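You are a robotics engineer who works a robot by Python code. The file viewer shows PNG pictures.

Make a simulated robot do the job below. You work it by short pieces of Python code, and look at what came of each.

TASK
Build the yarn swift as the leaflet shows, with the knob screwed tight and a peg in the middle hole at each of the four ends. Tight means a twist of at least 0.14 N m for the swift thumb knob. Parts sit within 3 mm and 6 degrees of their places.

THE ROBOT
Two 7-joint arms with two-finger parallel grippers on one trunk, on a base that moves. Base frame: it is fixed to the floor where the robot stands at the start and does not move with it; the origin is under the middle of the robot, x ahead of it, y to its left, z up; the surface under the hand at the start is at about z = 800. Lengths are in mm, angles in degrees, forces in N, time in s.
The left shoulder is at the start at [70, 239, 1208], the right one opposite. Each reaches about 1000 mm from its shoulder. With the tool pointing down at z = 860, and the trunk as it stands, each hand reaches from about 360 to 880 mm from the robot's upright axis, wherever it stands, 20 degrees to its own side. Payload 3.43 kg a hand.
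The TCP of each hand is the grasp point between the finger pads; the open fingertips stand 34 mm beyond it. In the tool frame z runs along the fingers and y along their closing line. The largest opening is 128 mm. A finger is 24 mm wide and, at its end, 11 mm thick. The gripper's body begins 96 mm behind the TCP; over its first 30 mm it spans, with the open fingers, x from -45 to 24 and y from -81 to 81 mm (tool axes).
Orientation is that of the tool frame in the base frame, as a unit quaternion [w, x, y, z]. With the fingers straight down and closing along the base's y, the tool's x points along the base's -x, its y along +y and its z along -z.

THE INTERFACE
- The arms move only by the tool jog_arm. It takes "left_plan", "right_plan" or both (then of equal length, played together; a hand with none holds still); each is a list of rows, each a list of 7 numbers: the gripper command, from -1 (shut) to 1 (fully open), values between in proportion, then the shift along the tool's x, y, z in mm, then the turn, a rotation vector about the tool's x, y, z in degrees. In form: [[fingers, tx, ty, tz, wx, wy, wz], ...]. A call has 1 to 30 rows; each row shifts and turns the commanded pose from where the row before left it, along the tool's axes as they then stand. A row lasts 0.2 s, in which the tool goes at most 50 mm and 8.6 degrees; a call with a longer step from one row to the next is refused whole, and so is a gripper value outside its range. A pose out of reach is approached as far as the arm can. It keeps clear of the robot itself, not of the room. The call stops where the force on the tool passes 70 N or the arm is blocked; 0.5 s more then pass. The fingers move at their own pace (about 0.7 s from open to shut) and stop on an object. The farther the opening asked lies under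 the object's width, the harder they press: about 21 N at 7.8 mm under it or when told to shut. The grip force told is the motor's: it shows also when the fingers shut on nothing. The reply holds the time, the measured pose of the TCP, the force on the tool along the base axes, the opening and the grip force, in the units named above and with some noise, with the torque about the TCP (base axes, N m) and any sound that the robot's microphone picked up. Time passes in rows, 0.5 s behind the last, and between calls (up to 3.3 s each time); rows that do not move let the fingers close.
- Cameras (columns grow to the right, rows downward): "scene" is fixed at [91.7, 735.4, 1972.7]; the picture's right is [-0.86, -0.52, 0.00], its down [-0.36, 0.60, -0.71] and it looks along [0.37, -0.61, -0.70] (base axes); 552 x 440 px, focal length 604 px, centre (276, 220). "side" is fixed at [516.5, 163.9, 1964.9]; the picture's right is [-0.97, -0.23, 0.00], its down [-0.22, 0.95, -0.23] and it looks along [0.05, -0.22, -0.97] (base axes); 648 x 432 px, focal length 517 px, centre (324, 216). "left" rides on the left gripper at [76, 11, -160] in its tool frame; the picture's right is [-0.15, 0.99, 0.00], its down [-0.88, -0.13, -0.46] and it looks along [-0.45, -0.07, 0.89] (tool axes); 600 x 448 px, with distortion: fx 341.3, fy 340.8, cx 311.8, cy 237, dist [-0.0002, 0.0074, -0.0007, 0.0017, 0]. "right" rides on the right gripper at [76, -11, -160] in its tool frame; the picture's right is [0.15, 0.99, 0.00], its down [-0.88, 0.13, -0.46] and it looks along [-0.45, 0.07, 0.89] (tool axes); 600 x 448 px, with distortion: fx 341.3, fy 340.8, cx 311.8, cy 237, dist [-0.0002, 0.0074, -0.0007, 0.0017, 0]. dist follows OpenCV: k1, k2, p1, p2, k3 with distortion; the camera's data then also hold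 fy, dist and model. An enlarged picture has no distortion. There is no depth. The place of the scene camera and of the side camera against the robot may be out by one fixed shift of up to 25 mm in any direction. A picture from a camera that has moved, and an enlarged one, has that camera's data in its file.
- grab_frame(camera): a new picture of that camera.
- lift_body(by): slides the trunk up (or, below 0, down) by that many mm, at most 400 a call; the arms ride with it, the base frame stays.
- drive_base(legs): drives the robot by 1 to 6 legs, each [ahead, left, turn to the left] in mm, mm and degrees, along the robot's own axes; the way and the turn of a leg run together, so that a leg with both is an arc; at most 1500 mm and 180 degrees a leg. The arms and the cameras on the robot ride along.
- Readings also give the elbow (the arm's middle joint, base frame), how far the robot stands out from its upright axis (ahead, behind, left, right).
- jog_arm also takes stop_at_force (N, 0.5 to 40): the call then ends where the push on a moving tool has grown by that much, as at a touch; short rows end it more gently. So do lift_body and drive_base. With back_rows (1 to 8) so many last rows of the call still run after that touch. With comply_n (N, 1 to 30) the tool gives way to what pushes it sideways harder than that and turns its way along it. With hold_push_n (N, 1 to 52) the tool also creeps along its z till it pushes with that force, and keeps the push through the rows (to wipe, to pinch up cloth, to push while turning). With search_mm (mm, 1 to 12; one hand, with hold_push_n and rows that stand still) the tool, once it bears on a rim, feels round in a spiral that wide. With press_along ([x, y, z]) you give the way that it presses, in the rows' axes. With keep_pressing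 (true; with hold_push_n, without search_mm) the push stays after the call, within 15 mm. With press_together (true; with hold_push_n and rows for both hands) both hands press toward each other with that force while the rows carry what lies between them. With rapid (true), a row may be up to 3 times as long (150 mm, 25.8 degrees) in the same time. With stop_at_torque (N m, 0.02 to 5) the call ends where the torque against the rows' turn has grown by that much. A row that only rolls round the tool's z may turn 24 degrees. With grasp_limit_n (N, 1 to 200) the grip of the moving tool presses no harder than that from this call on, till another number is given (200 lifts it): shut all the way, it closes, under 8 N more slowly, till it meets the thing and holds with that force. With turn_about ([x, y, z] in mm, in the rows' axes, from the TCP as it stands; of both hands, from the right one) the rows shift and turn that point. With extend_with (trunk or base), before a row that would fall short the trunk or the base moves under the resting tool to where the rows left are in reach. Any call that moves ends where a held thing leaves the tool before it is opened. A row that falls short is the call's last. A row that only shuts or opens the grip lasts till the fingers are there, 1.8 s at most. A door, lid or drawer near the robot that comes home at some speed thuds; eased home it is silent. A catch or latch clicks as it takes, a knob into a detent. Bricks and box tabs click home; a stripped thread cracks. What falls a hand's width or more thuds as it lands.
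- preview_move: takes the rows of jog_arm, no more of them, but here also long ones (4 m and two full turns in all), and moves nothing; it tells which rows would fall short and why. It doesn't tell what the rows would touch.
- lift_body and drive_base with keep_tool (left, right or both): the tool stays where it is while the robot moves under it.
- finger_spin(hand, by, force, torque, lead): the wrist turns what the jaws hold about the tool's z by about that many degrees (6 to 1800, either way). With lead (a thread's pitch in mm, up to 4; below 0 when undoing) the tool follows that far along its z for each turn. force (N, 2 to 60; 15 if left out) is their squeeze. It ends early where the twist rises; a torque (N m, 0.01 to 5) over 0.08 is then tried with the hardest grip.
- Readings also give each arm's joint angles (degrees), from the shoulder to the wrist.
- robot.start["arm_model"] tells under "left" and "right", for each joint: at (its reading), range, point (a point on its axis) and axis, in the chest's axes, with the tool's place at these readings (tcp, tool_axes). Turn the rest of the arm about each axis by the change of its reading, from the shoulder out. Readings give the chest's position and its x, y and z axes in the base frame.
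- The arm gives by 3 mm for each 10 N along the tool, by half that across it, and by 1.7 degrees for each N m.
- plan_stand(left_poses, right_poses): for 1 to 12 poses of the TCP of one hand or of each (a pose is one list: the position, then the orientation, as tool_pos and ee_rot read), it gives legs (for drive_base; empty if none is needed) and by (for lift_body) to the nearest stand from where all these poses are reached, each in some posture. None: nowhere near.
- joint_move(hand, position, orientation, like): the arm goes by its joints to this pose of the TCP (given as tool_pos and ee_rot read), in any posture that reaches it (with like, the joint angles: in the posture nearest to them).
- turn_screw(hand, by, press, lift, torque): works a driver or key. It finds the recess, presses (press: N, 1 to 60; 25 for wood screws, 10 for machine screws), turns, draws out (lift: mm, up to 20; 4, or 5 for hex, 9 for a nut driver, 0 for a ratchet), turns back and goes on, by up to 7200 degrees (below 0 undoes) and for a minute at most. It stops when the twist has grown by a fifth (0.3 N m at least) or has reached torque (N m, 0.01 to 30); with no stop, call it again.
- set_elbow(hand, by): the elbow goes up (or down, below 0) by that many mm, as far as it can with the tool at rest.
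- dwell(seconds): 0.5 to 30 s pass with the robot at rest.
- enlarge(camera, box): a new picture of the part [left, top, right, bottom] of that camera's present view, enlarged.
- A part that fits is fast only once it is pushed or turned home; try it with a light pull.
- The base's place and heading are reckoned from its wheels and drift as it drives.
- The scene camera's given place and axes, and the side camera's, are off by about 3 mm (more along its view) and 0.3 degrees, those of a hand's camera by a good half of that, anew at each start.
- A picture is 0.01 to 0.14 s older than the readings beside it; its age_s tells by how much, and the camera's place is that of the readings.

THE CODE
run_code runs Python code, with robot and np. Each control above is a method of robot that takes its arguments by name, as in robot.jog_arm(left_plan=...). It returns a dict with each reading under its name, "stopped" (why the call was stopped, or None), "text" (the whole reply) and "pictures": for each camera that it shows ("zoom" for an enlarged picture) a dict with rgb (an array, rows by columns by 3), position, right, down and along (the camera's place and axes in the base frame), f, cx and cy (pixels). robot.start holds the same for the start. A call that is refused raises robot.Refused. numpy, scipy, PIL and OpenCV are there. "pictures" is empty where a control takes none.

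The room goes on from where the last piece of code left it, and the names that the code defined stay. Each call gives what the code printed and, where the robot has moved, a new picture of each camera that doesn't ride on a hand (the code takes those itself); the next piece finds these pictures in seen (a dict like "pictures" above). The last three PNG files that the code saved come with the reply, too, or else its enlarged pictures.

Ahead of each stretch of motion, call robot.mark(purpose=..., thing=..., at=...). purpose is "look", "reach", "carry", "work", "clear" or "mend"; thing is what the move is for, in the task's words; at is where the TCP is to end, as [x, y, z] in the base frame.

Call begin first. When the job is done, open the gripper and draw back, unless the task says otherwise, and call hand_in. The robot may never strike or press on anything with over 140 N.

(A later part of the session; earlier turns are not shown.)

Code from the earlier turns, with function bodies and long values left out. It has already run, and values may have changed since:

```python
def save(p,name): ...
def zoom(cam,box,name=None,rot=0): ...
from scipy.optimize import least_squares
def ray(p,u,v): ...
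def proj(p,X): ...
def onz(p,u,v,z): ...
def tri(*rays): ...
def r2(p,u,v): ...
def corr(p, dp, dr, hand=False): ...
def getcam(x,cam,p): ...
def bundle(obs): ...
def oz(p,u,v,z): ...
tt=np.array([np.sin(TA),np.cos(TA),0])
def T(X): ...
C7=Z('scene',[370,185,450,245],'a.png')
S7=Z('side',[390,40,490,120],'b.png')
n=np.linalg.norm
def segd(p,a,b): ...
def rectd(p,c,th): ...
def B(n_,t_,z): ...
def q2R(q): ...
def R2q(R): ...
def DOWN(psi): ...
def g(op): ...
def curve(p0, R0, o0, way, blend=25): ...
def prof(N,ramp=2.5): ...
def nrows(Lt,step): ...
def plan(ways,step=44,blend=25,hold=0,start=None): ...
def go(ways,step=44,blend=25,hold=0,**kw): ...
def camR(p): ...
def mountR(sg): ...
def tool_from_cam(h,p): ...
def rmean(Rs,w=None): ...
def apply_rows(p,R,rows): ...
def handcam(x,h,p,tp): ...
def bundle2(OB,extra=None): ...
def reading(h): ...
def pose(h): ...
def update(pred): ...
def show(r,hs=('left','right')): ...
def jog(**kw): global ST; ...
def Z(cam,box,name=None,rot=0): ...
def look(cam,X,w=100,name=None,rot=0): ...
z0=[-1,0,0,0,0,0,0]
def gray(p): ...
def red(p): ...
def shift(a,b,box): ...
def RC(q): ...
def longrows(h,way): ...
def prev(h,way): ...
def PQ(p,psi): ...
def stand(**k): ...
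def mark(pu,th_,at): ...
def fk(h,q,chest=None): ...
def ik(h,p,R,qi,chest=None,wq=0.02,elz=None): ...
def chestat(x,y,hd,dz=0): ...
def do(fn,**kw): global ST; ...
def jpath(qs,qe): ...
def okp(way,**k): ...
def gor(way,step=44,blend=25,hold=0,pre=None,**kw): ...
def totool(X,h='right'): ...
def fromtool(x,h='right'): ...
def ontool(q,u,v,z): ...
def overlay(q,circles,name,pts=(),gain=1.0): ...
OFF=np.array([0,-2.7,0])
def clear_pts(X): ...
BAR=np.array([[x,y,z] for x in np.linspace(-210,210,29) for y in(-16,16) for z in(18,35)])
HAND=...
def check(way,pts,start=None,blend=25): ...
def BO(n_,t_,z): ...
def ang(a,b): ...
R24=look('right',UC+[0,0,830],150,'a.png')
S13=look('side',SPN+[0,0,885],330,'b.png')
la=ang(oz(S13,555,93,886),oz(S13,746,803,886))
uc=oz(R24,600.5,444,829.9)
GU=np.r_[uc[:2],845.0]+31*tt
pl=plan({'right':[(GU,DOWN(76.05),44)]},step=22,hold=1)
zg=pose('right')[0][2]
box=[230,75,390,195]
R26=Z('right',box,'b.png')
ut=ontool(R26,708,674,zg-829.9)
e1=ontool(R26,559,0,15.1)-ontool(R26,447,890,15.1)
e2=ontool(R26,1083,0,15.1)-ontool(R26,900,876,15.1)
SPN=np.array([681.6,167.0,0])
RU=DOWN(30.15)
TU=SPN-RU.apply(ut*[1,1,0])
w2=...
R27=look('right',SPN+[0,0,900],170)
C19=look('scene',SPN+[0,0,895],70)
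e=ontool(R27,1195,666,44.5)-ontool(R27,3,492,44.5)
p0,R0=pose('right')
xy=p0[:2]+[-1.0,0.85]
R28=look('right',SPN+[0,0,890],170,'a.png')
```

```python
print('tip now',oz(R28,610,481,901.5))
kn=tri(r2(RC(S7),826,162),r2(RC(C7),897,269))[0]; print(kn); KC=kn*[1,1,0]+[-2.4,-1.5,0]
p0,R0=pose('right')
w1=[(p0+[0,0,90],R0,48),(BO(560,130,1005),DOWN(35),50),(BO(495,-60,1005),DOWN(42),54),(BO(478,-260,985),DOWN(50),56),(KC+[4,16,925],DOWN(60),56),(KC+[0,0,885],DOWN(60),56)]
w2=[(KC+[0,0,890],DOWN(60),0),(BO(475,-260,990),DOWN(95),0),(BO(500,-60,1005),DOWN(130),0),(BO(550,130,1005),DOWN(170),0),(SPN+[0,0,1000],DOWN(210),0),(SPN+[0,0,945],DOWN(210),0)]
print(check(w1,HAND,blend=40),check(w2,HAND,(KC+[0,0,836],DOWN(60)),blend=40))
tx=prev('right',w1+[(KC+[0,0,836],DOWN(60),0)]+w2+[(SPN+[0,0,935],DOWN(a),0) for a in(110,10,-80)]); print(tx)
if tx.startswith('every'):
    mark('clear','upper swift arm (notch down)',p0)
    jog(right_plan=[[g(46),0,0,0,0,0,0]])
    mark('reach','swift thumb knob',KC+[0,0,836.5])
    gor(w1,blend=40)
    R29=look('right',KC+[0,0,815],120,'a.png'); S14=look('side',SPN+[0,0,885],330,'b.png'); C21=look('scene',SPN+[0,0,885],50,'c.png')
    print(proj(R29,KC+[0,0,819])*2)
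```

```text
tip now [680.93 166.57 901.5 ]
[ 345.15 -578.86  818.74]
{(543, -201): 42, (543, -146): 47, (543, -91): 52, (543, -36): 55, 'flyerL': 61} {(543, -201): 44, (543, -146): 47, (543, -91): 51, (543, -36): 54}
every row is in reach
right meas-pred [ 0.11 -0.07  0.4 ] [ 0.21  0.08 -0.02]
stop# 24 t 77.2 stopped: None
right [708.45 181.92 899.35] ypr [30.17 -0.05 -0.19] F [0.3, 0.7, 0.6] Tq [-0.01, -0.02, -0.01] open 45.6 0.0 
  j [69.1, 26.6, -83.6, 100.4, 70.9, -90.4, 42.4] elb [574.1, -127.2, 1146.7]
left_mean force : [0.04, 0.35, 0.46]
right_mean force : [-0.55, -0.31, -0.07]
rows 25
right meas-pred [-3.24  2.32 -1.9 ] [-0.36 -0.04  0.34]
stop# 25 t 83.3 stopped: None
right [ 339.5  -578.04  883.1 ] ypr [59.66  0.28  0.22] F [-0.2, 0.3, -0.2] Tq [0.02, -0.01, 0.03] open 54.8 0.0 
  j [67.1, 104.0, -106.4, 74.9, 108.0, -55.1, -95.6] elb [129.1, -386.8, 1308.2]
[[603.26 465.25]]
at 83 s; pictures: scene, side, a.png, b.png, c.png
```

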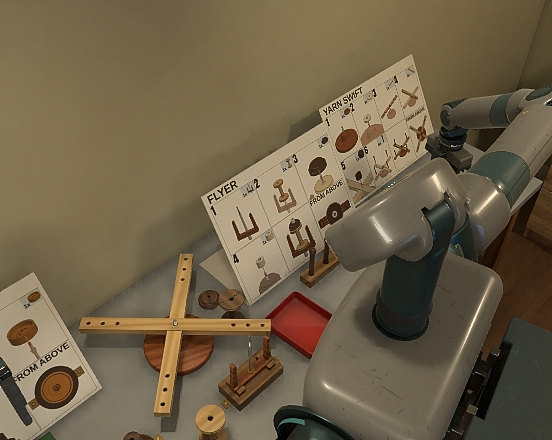

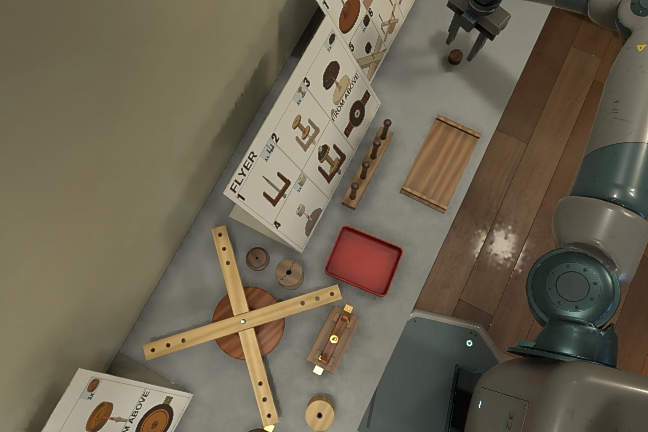

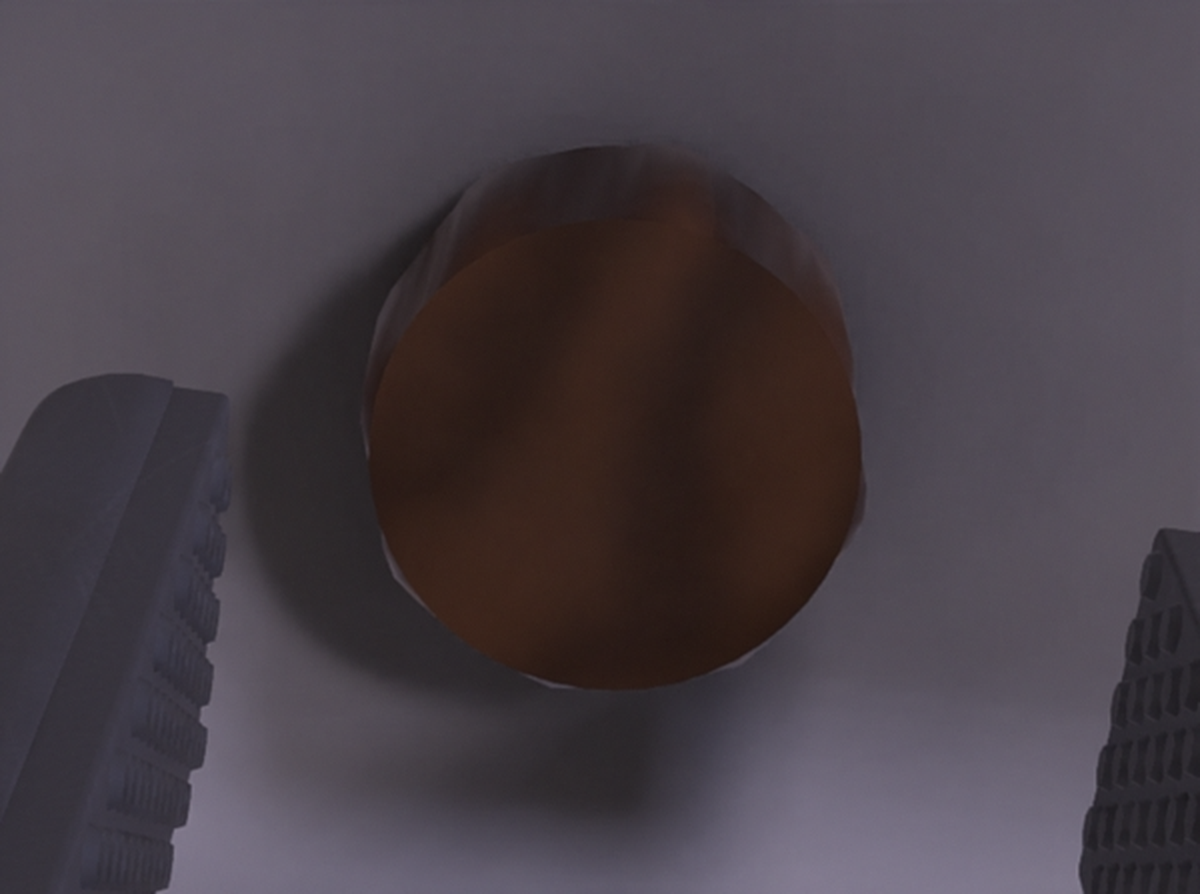

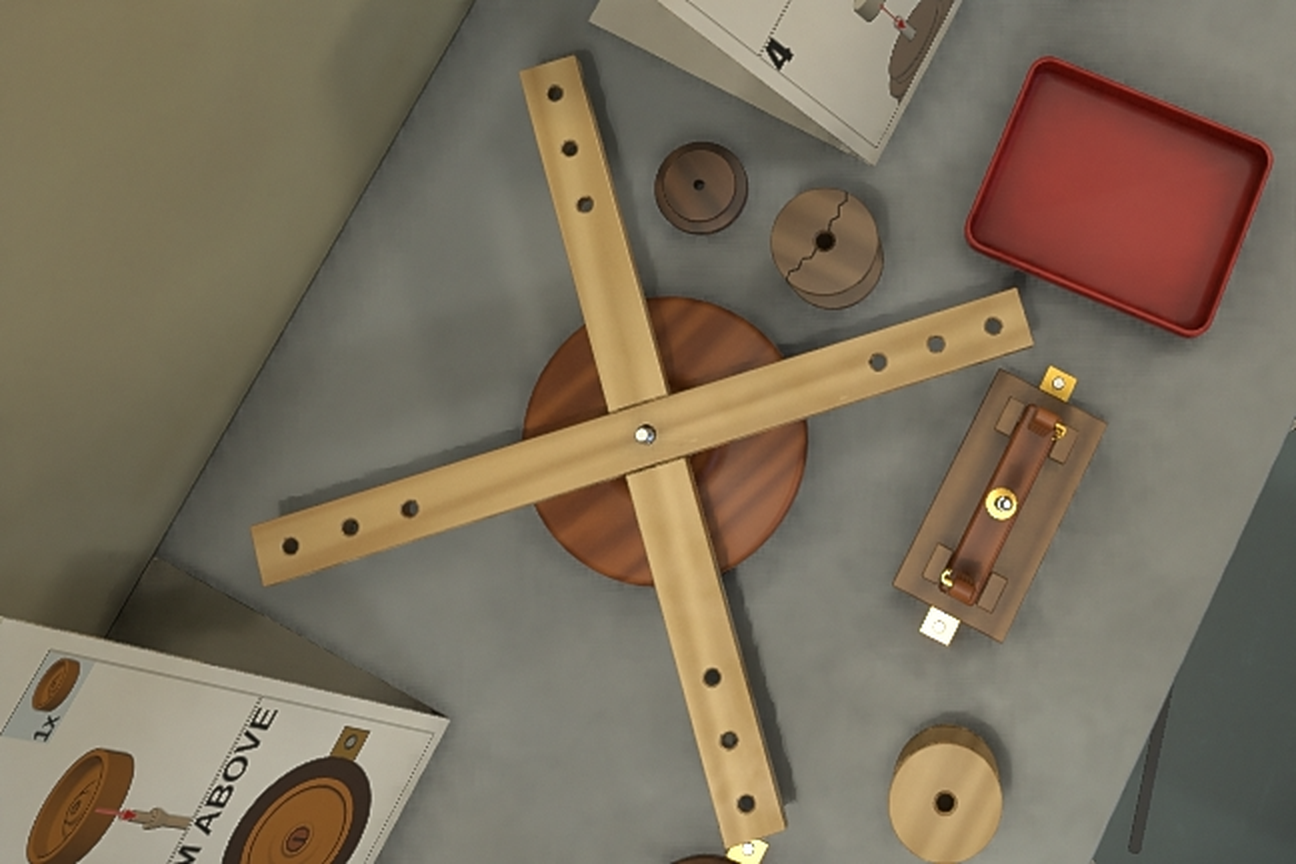

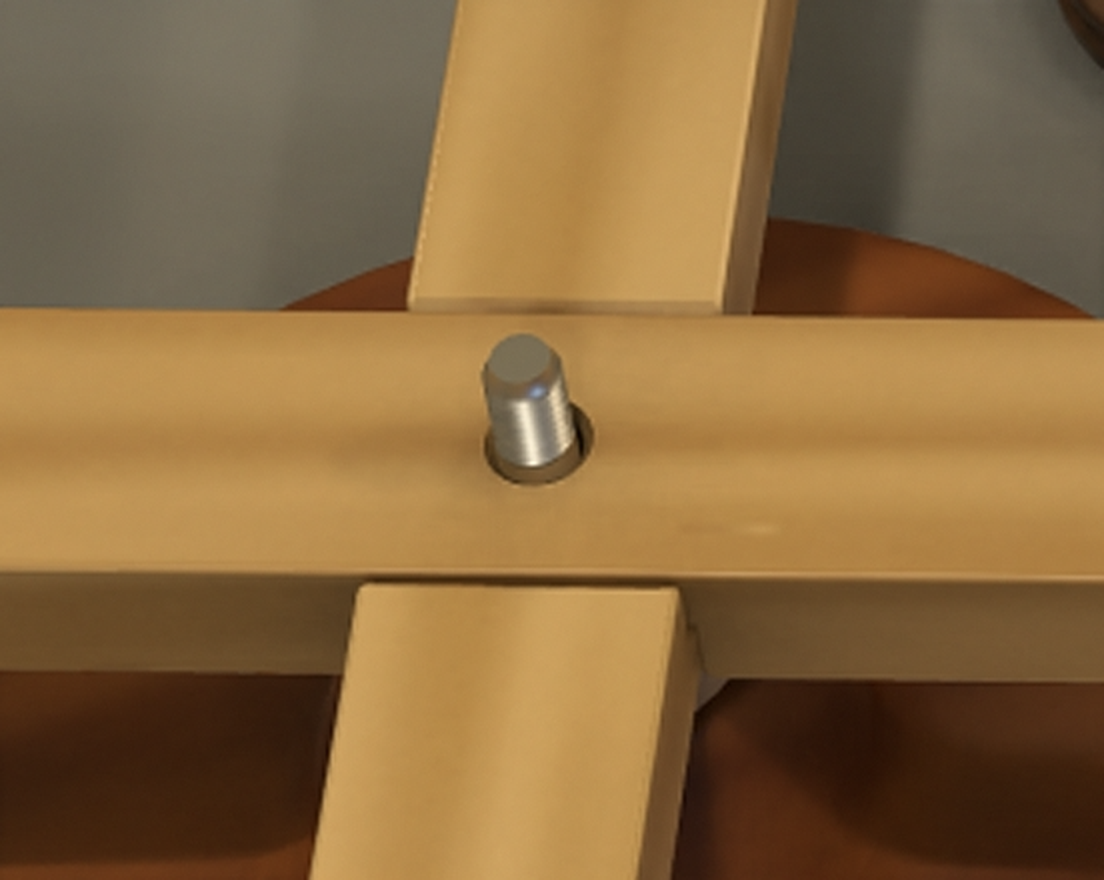

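```python
def circfit(X):
    X=np.array(X); s=least_squares(lambda c:n(X[:,:2]-c[:2],axis=1)-c[2],np.r_[X[:,:2].mean(0),10]); return np.r_[s.x[:2],X[0,2]],s.x[2]
kc,kr=circfit([oz(R29,u,v,819) for u,v in[(370,455),(862,450),(615,218),(615,689)]]); print(kc,kr)
GK=np.r_[kc[:2],836.8]
pl=plan({'right':[(GK,DOWN(60),46)]},step=22,hold=1); pl['right_plan'].append(z0); jog(**pl)
zk=pose('right')[0][2]
R30=look('right',kc,130); overlay(R30,[(kc,kr)],'a.png',gain=2); S15=look('side',kc,70,'b.png')
```

```text
[ 341.82 -580.29  819.  ] 16.99746893697731
right meas-pred [ 0.15  0.45 -0.5 ] [-0.16 -0.   -0.05]
stop# 26 t 85.1 stopped: None
right [ 341.89 -580.07  836.55] ypr [60.03  0.07  0.04] F [0.2, 0.7, 0.8] Tq [0.01, -0.01, 0.02] open 34.8 21.1 
  j [66.3, 99.2, -114.0, 70.5, 114.2, -47.9, -99.2] elb [157.4, -396.5, 1289.8]
left_mean force : [-0.23, 0.16, -0.11]
right_mean force : [-0.35, -0.13, 0.45]
at 85 s; pictures: scene, side, a.png, b.png
```

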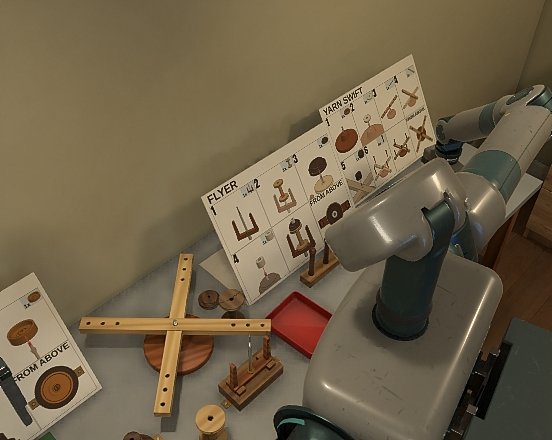

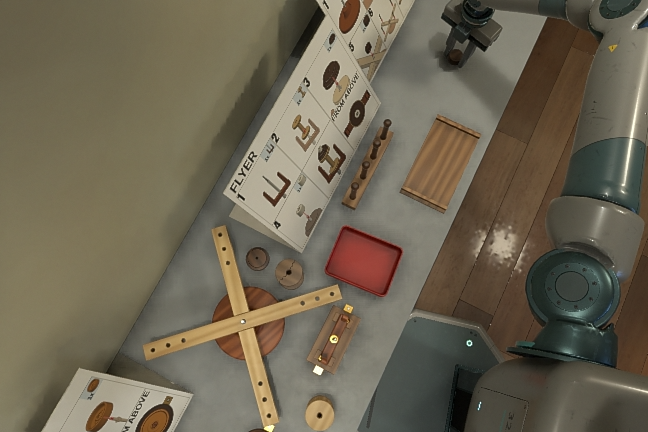

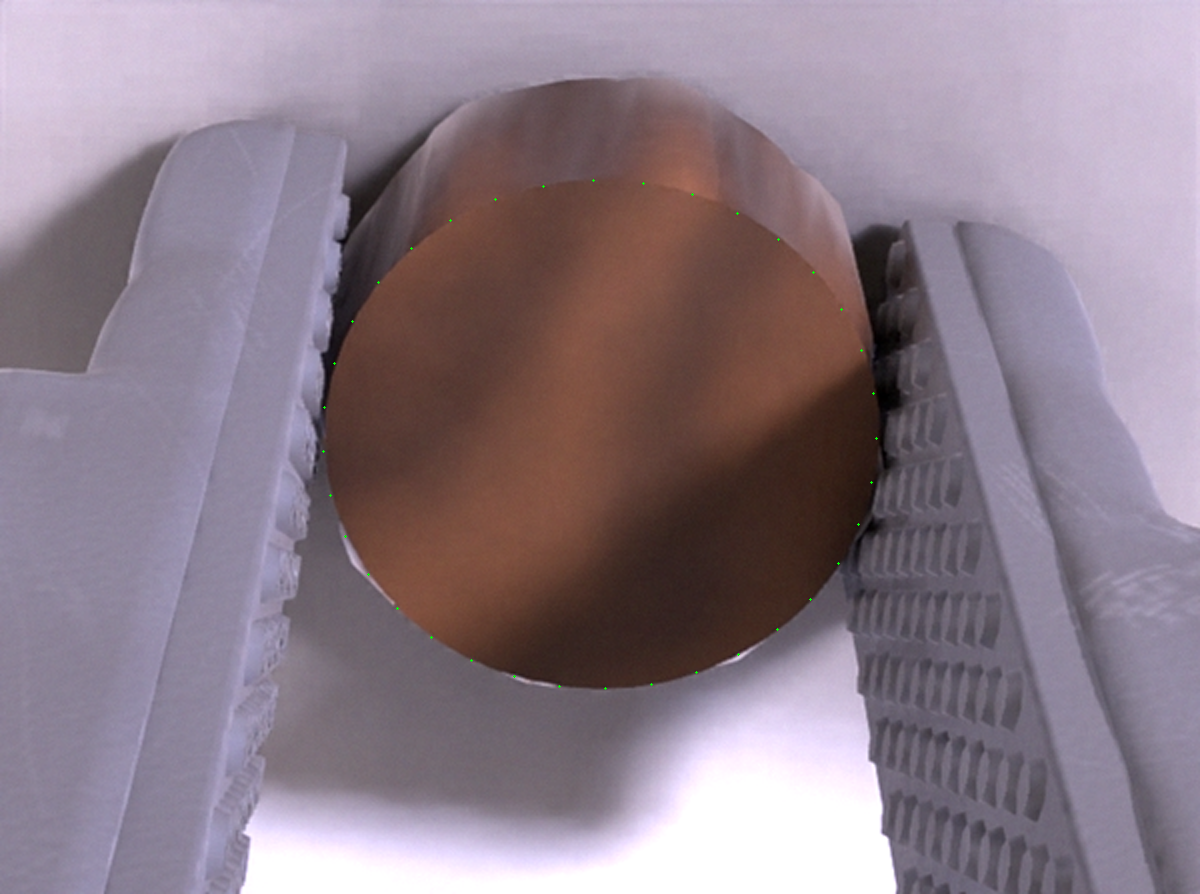

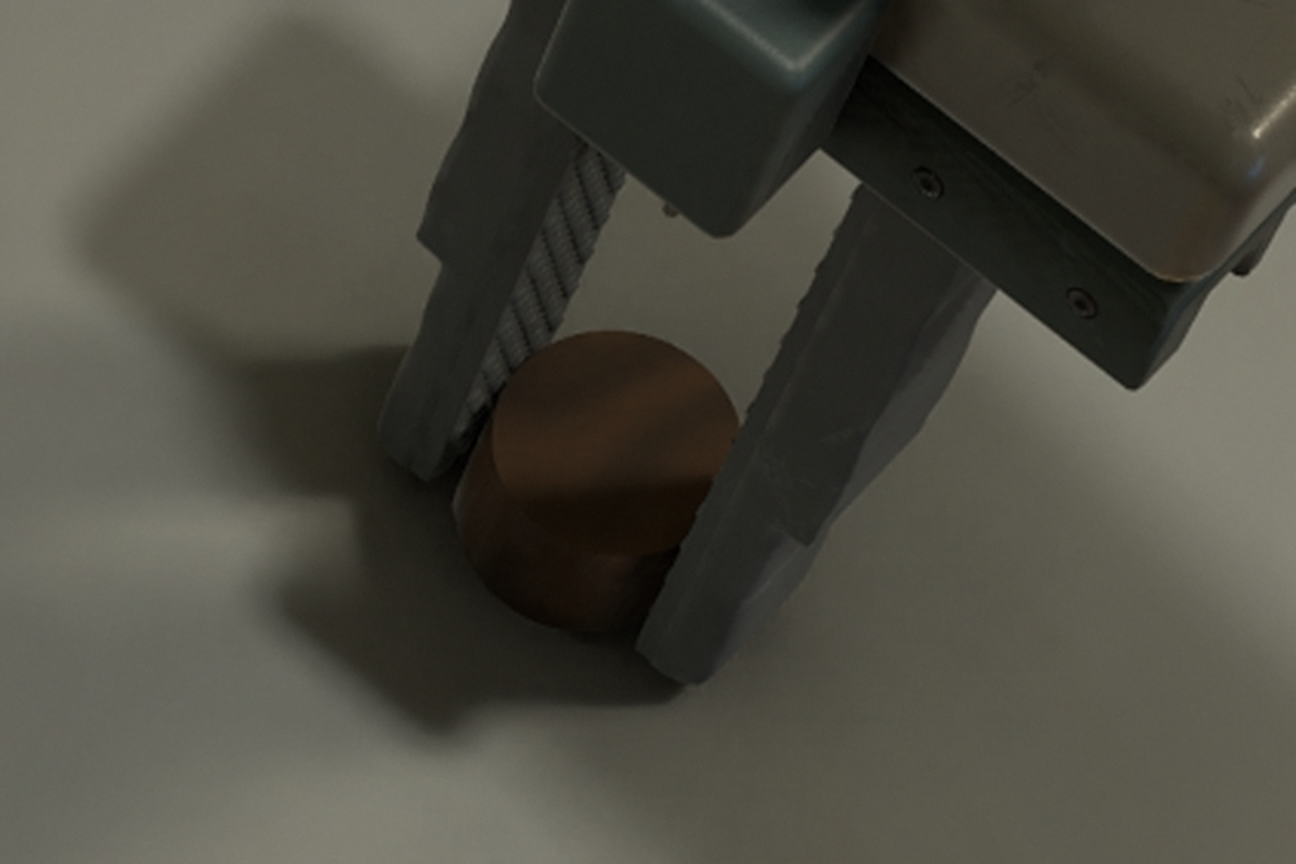

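```python
kt=totool(kc)+[0,0.1,0]; print(kt)
S16=look('side',SPN+[0,0,890],50,'c.png')
SPN=np.array([681.3,166.9,0]); p0,R0=pose('right'); RK=DOWN(210); TK=SPN-RK.apply(kt*[1,1,0])
w2=[(p0+[0,0,50],DOWN(62),0),(BO(475,-260,995),DOWN(100),0),(BO(500,-60,1005),DOWN(136),0),(BO(550,130,1005),DOWN(170),0),(TK+[0,0,1000],DOWN(205),0),(TK+[0,0,948],RK,0)]
mark('carry','swift thumb knob',TK+[0,0,936])
gor(w2,blend=40)
R31=look('right',SPN+[0,0,895],200); overlay(R31,[(fromtool(kt),17)],'a.png',gain=1.5)
C22=look('scene',SPN+[0,0,905],50); overlay(C22,[(fromtool(kt)-OFF,17),(fromtool(kt)-OFF-[0,0,19.7],17)],'b.png',gain=1.8); print(fromtool(kt))
```

```text
[ 0.23  0.03 17.55]
rows 25
right meas-pred [-1.08 -0.79  0.26] [-0.09  0.15  0.  ]
stop# 27 t 91.3 stopped: None
right [680.27 166.22 948.2 ] ypr [-150.     -0.13   -0.  ] F [0.1, -0.4, -0.1] Tq [0.0, -0.01, 0.0] open 34.7 21.5 
  j [73.3, 30.5, -83.6, 109.3, 75.3, -92.4, -132.5] elb [572.7, -152.6, 1182.4]
[680.53 166.31 930.65]
at 91 s; pictures: scene, side, c.png, a.png, b.png
```

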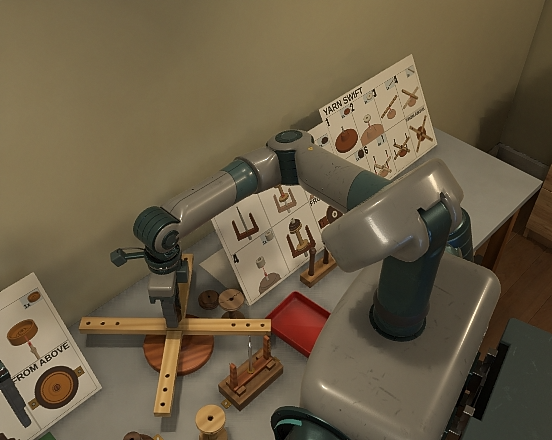

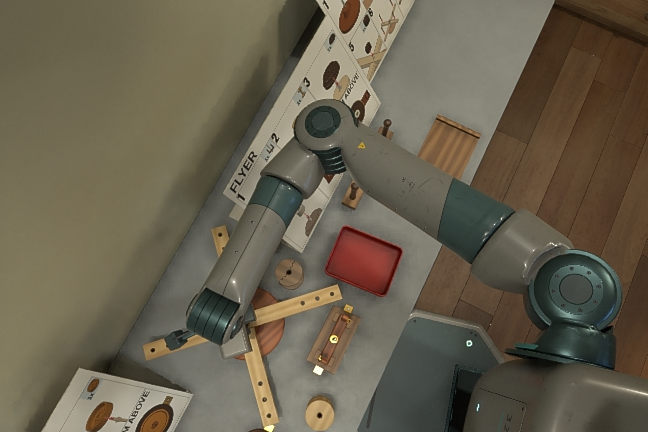

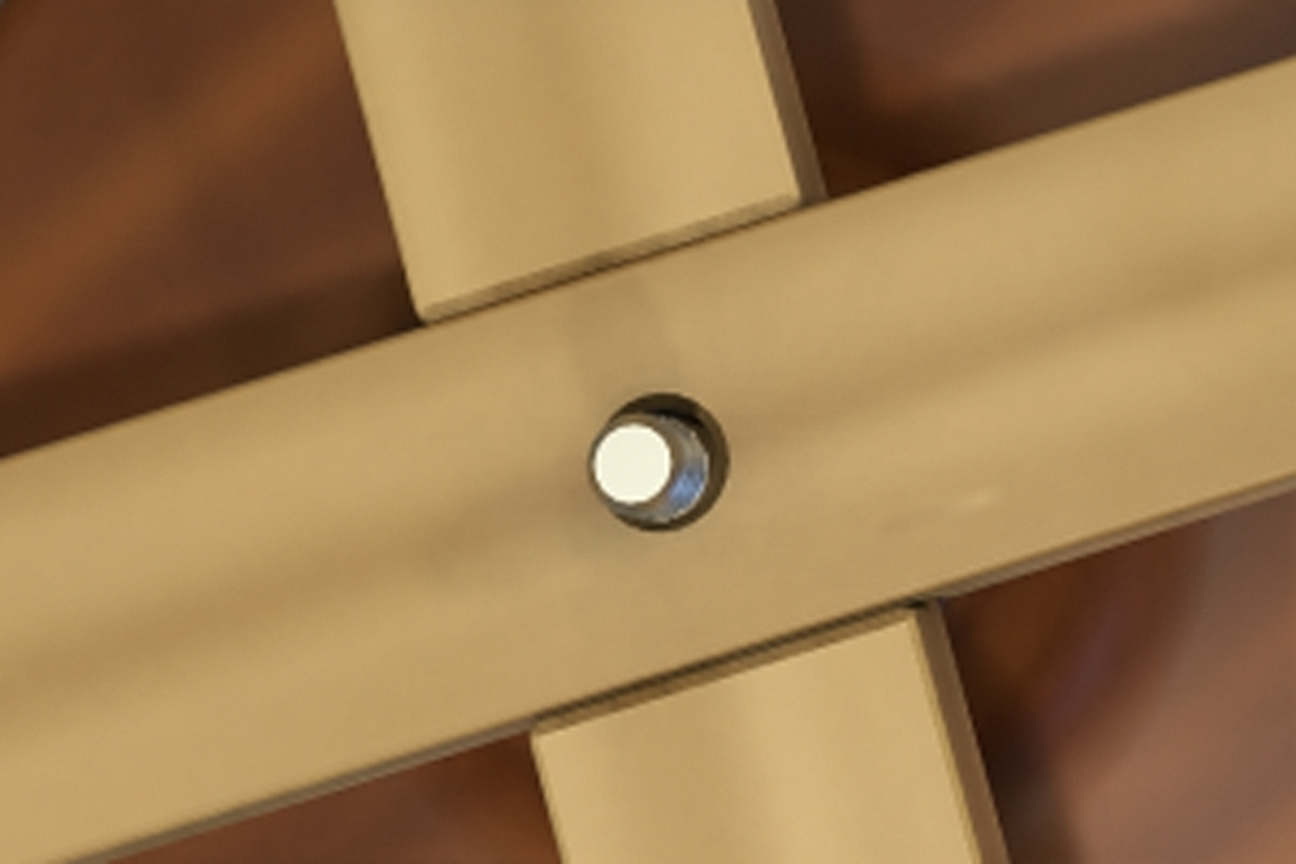

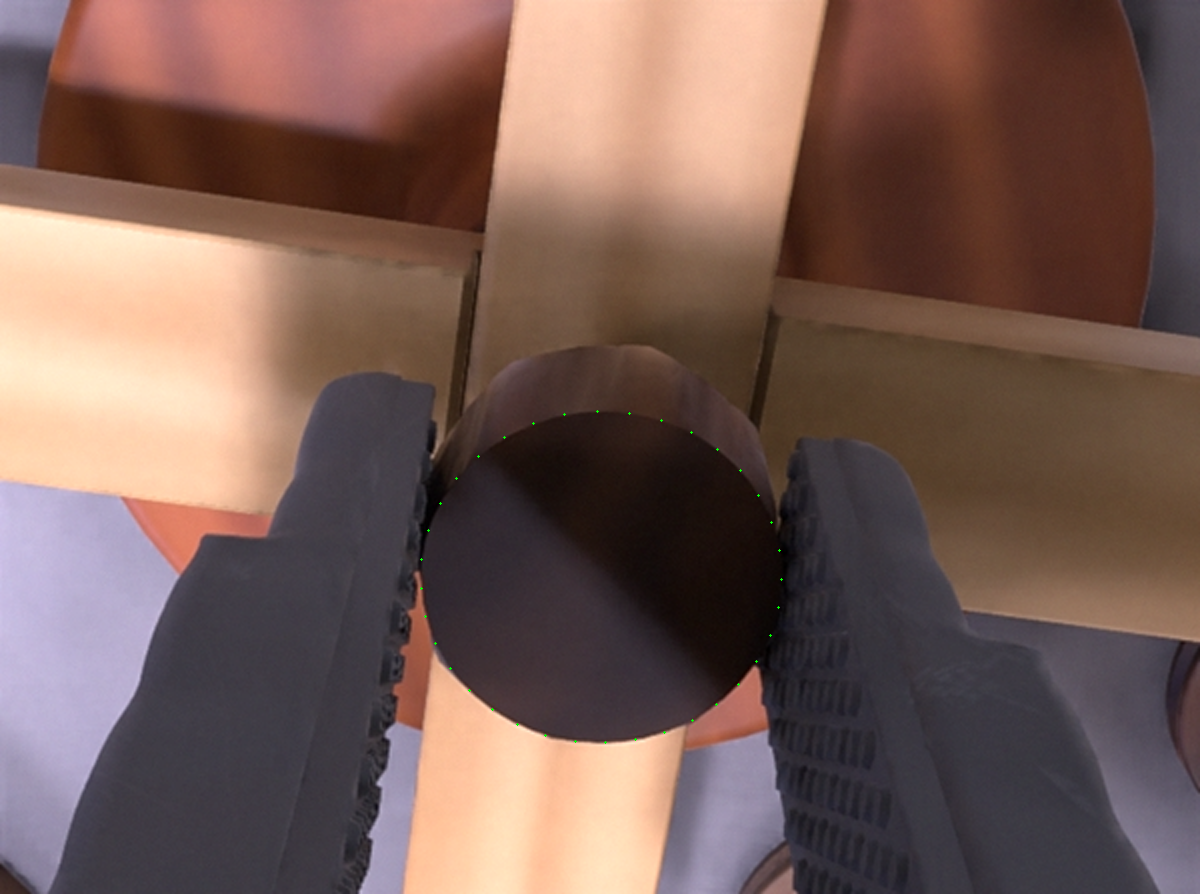

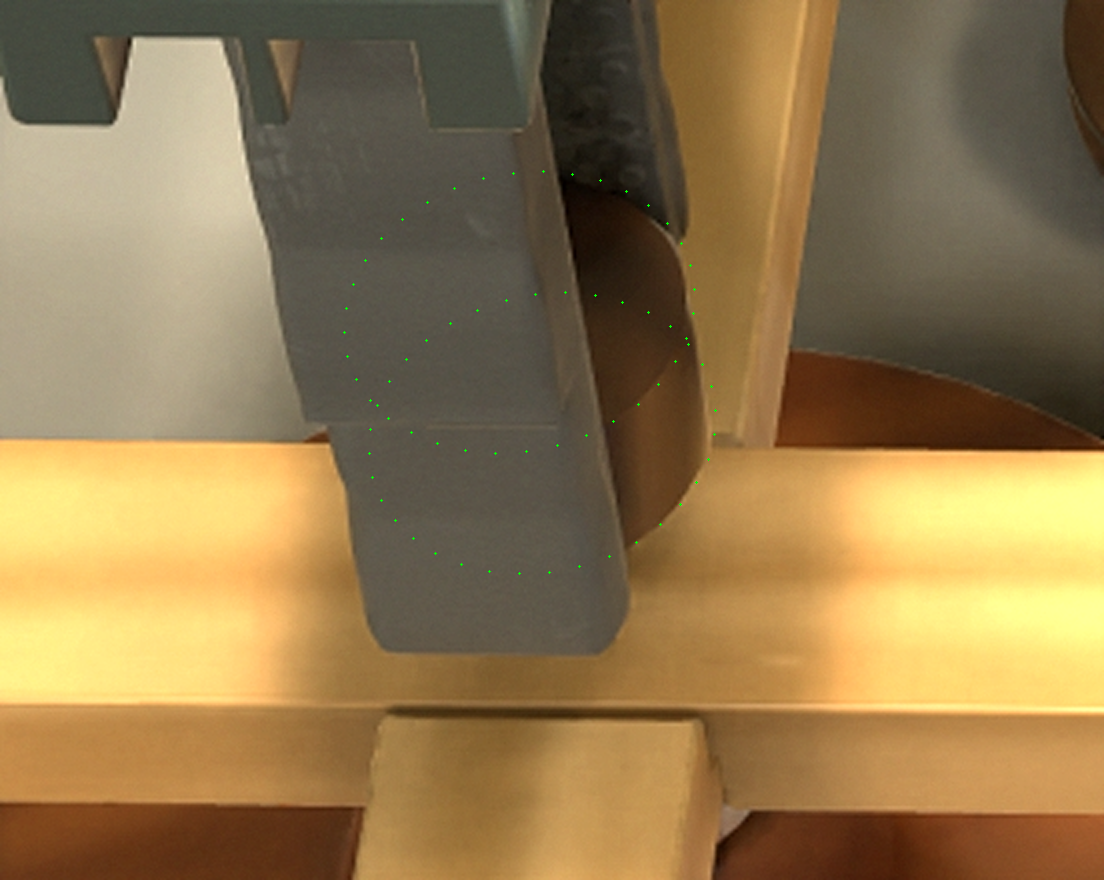

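```python
ZT=885.8
tipS=oz(S16,632,463,901.5); holeS=oz(S16,661,462,ZT); print('spindle',tipS,'minus upper hole',tipS-holeS)
# lower arm edges in side view (top face)
d30=np.array([np.cos(np.radians(30.2)),np.sin(np.radians(30.2)),0])
print('lower edges rel spindle',[(oz(S16,u,v,ZT)-tipS)@d30 for u,v in[(333,0),(417,318),(529,738),(562,860),(750,0),(803,198),(918,612),(984,860)]])
zt=pose('right')[0][2]-ZT
for nm,pts in(('left',[(514,0),(486,230),(430,665),(404,890)]),('right',[(828,0),(777,276),(686,728),(657,890)]),('far',[(2,481),(268,514),(965,609),(1198,640)]),('near',[(2,203),(470,268),(775,312),(1198,371)])):
    print(nm,[ontool(R31,u,v,zt)[:2] for u,v in pts])
print('knob',circfit([ontool(R31,u,v,kt[2]) for u,v in[(422,572),(782,570),(602,411),(604,742)]]))
print(pose('right')[1].inv().apply(tipS-holeS))
```

```text
spindle [681.34 169.79 901.5 ] minus upper hole [-0.18  0.53 15.7 ]
lower edges rel spindle [np.float64(15.592917221339821), np.float64(15.593788742373105), np.float64(15.514727408783385), np.float64(15.456620157430308), np.float64(-16.456433612230473), np.float64(-16.40256280218159), np.float64(-16.60922851708374), np.float64(-16.512784778972506)]
left [array([ 44.56, -15.55]), array([ 20.4 , -15.41]), array([-32.87, -15.45]), array([-65.14, -15.11])]
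right [array([49.34, 16.6 ]), array([20.07, 16.88]), array([-36.77,  16.53]), array([-60.36,  16.84])]
far [array([-16.69, -66.98]), array([-16.24, -36.3 ]), array([-16.11,  46.61]), array([-15.97,  75.13])]
near [array([ 15.6, -67.6]), array([ 15.98, -16.62]), array([16.06, 17.43]), array([16.4, 65.7])]
knob (array([ 0.26,  0.13, 17.55]), np.float64(16.970236576770777))
[  0.14  -0.53 -15.7 ]
at 91 s; pictures: none, as the robot has not moved
```

```python
p0,R0=pose('right')
gor([(np.r_[p0[:2]+[0.15,0.05],931],RK,0)],step=2.2,blend=0,hold=2,stop_at_force=3)
def knobview(nm1='a.png',nm2='b.png'):
    a=look('right',SPN+[0,0,895],200); overlay(a,[(fromtool(kt),17)],nm1,gain=1.5)
    b=look('scene',SPN+[0,0,900],50); overlay(b,[(np.r_[tipS[:2],fromtool(kt)[2]],17),(np.r_[tipS[:2],fromtool(kt)[2]-19.7],17)],nm2,gain=1.8); return a,b
R32,C23=knobview()
```

```text
rows 13
stop# 28 t 94.4 stopped: stopped in row 13 (right hand): the force on the tool changed by as much as was asked; the commanded pose now lies on the row's line, as far along as the tool got
right [681.61 167.06 931.75] ypr [-149.98   -0.23    0.25] F [1.9, 1.9, -0.2] Tq [-0.01, -0.07, 0.02] open 34.7 21.1 
  j [71.9, 30.6, -84.3, 108.7, 73.6, -91.1, -133.1] elb [567.8, -156.9, 1170.9]
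left_mean force : [-0.59, 0.11, -0.22]
right_mean force : [0.93, 2.97, -0.31]
stopped in row 13 (right hand) : the force on the tool changed by as much as was asked; the commanded pose now lies on the row's line, as far along as the tool got
at 94 s; pictures: scene, side, a.png, b.png
```

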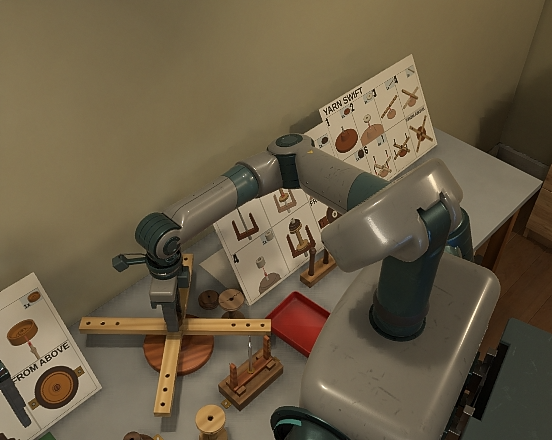

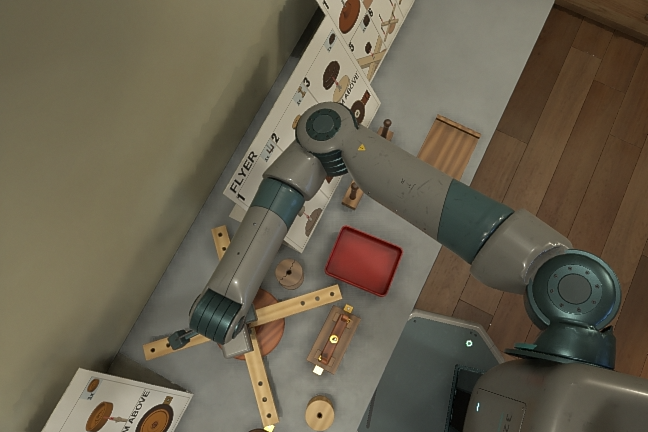

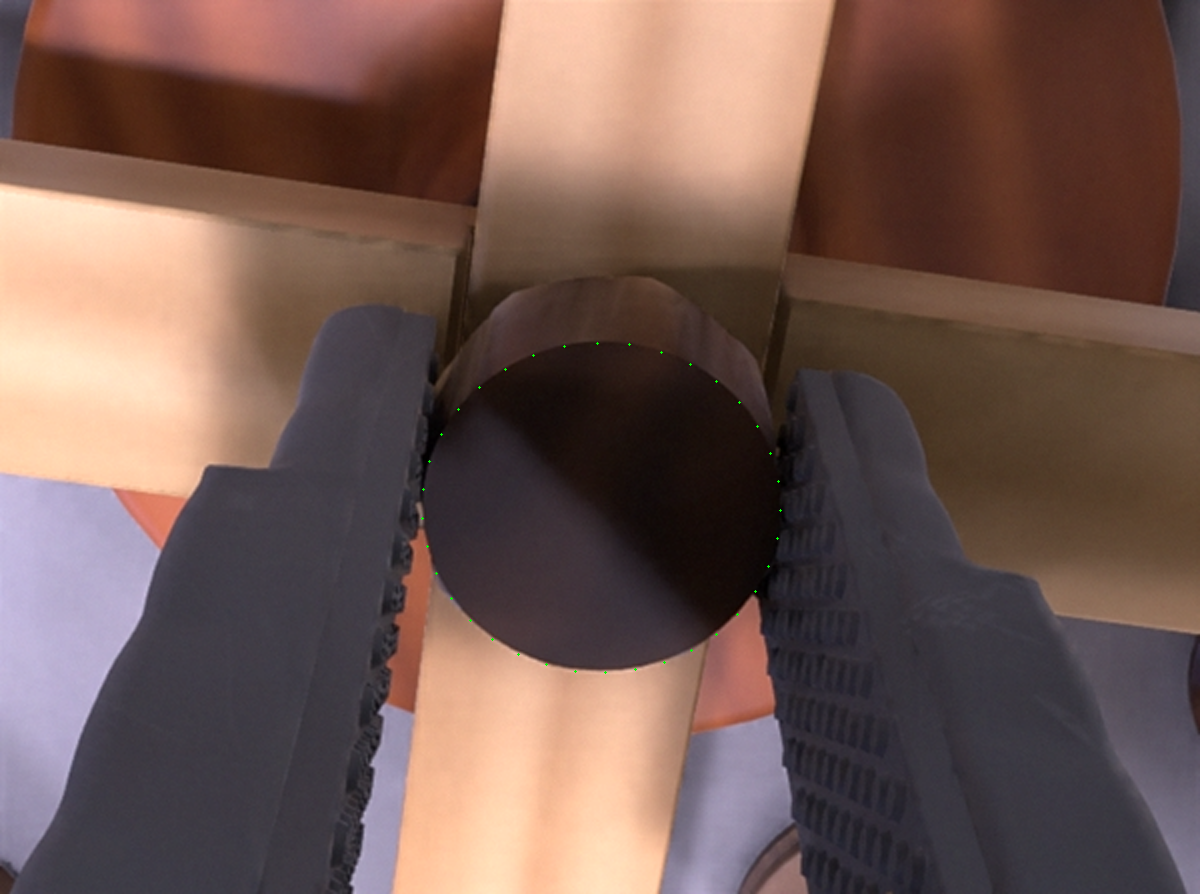

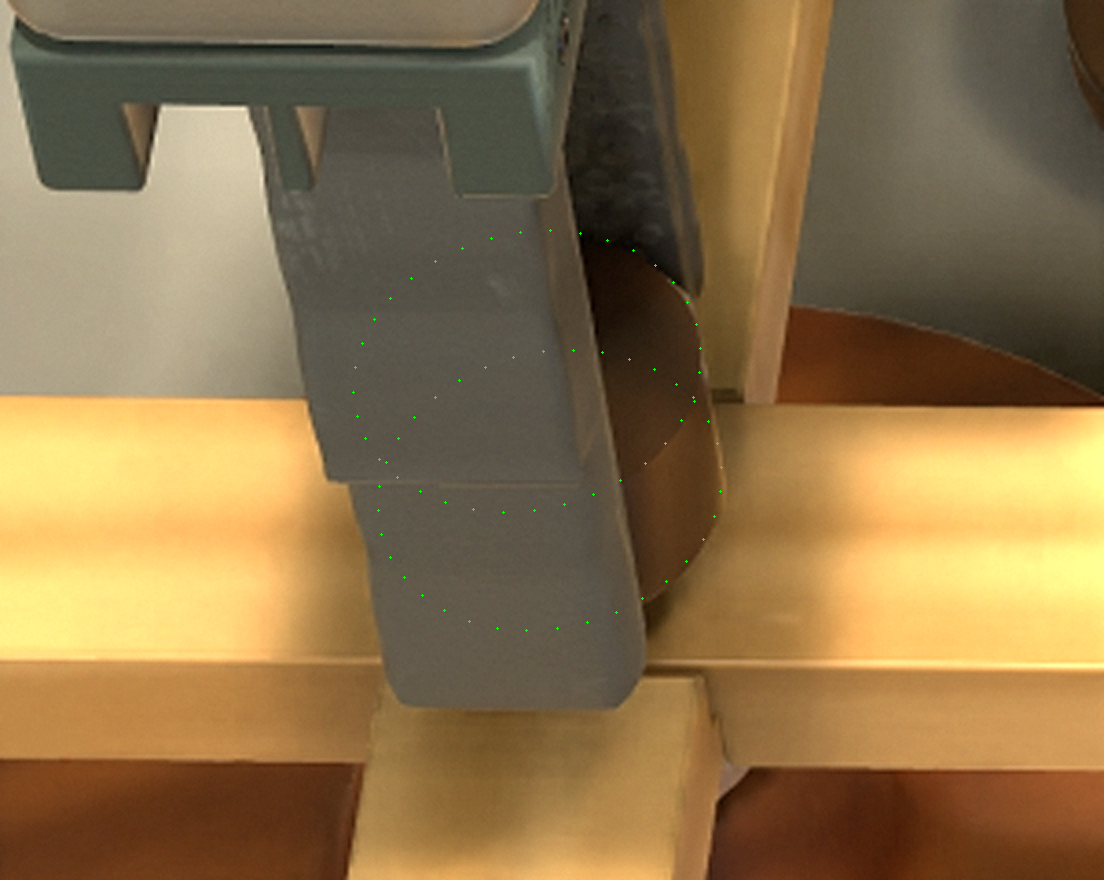

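```python
p0,R0=pose('right'); d=R0.inv().apply([0.15,0.4,0])
rows=[[-1,float(d[0]),float(d[1]),0,0,0,0]]+[[-1,0,0,0,0,0,a] for a in [8,14]+[18]*15+[10]]
print(robot.preview_move(right_plan=rows)['text'])
mark('work','swift thumb knob',SPN+[0,0,925])
r=jog(right_plan=rows,hold_push_n=3,stop_at_torque=0.12)
R33,C24=knobview()
```

```text
every row is in reach
stop# 29 t 99.0 stopped: None
right [681.64 166.27 929.96] ypr [-92.17  -0.14   0.03] F [2.4, 1.1, 1.8] Tq [0.04, -0.05, 0.04] open 34.7 21.2 
  j [48.4, 21.9, -51.5, 108.4, 55.7, -116.6, 156.6] elb [520.2, -102.3, 1034.2]
at 99 s; pictures: scene, side, a.png, b.png
```

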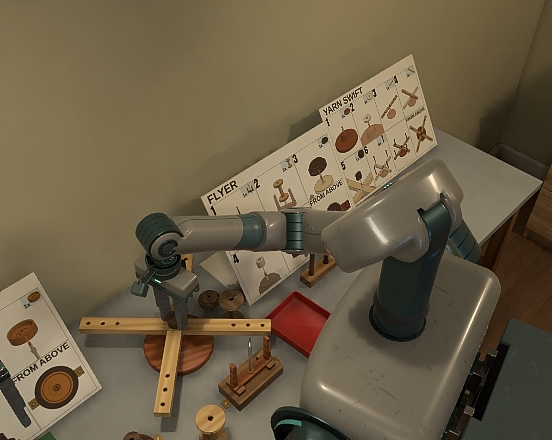

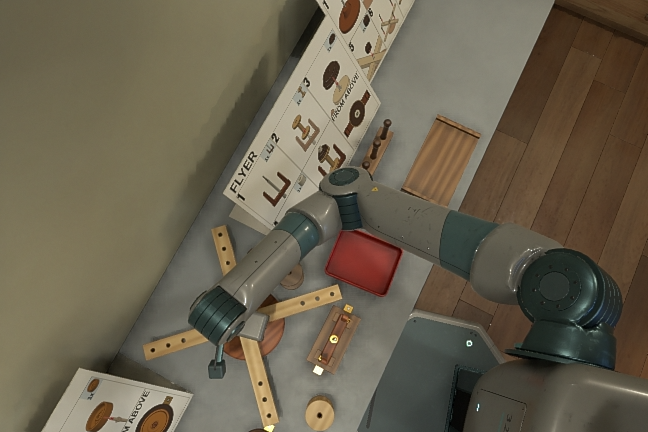

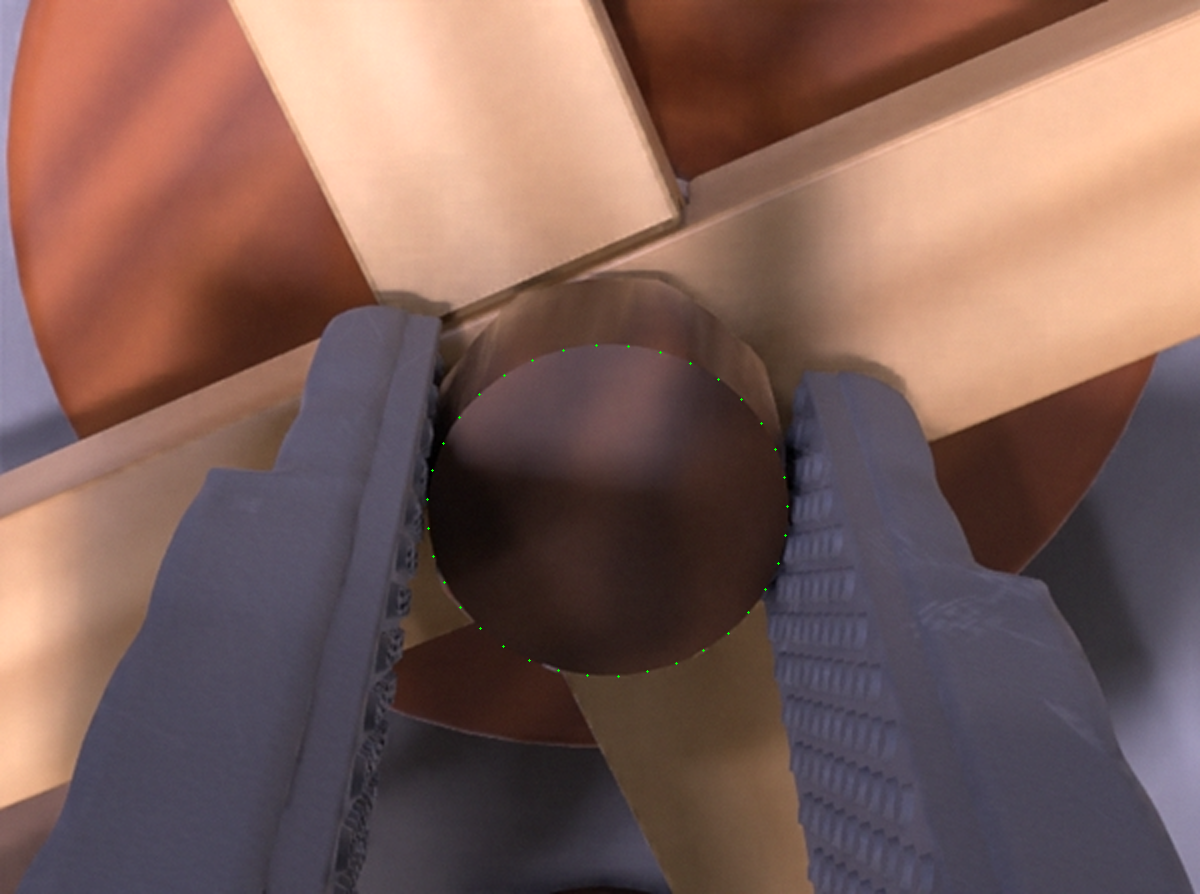

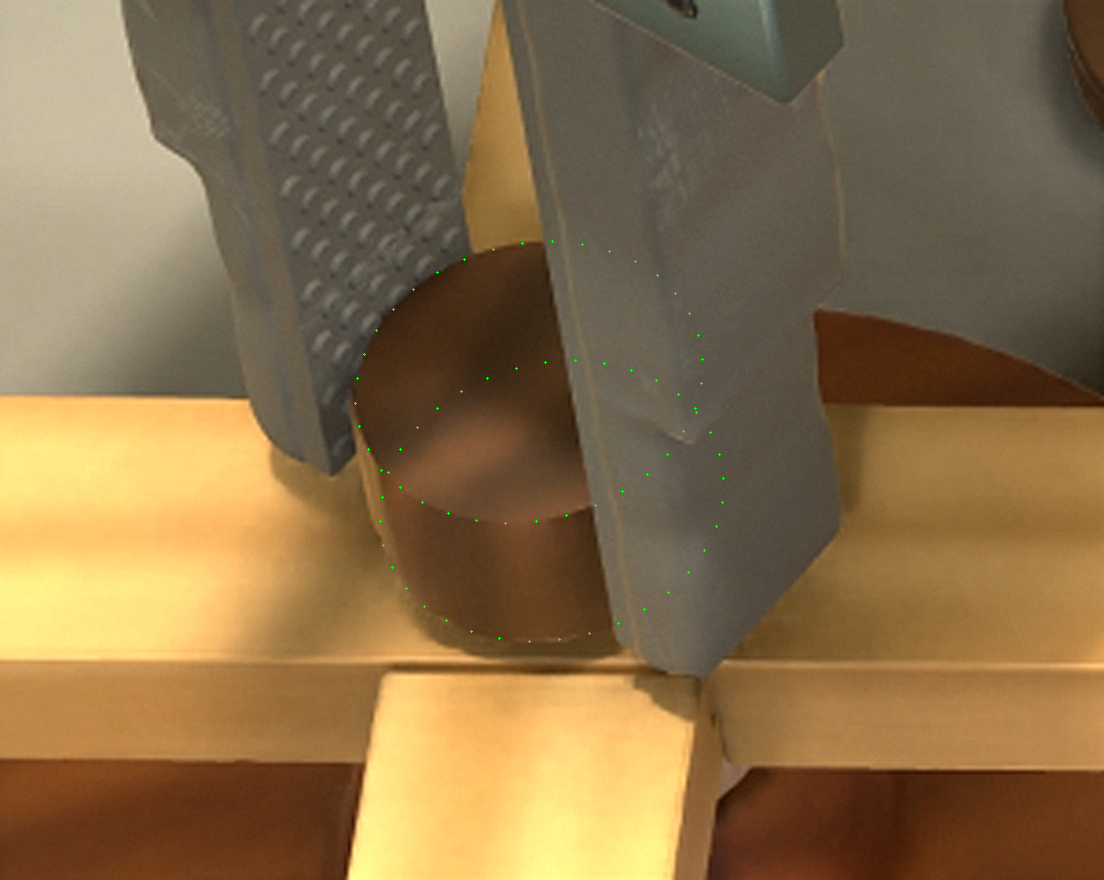

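```python
p0,R0=pose('right'); d=R0.inv().apply([0.3,0.2,0.5])
rows=[[g(45),0,0,0,0,0,0],[g(45),float(d[0]),float(d[1]),float(d[2]),0,0,-8]]+[[g(45),0,0,0,0,0,-a] for a in [18]+[23]*7+[12]]
print(robot.preview_move(right_plan=rows)['text'])
r=jog(right_plan=rows)
look('side',B(543,-120,880),150,'c.png'); R34,C25=knobview()
```

```text
every row is in reach
right meas-pred [-0.6   0.63 -1.13] [ 0.26 -0.18 -0.44]
stop# 30 t 102.0 stopped: None
right [681.64 166.78 929.89] ypr [107.26  -0.33   0.29] F [-0.5, 0.3, 0.2] Tq [0.0, 0.01, -0.01] open 44.6 0.1 
  j [74.2, 30.7, -87.7, 108.5, 74.9, -88.4, -29.6] elb [571.5, -157.7, 1183.5]
at 102 s; pictures: scene, side, c.png, a.png, b.png
```

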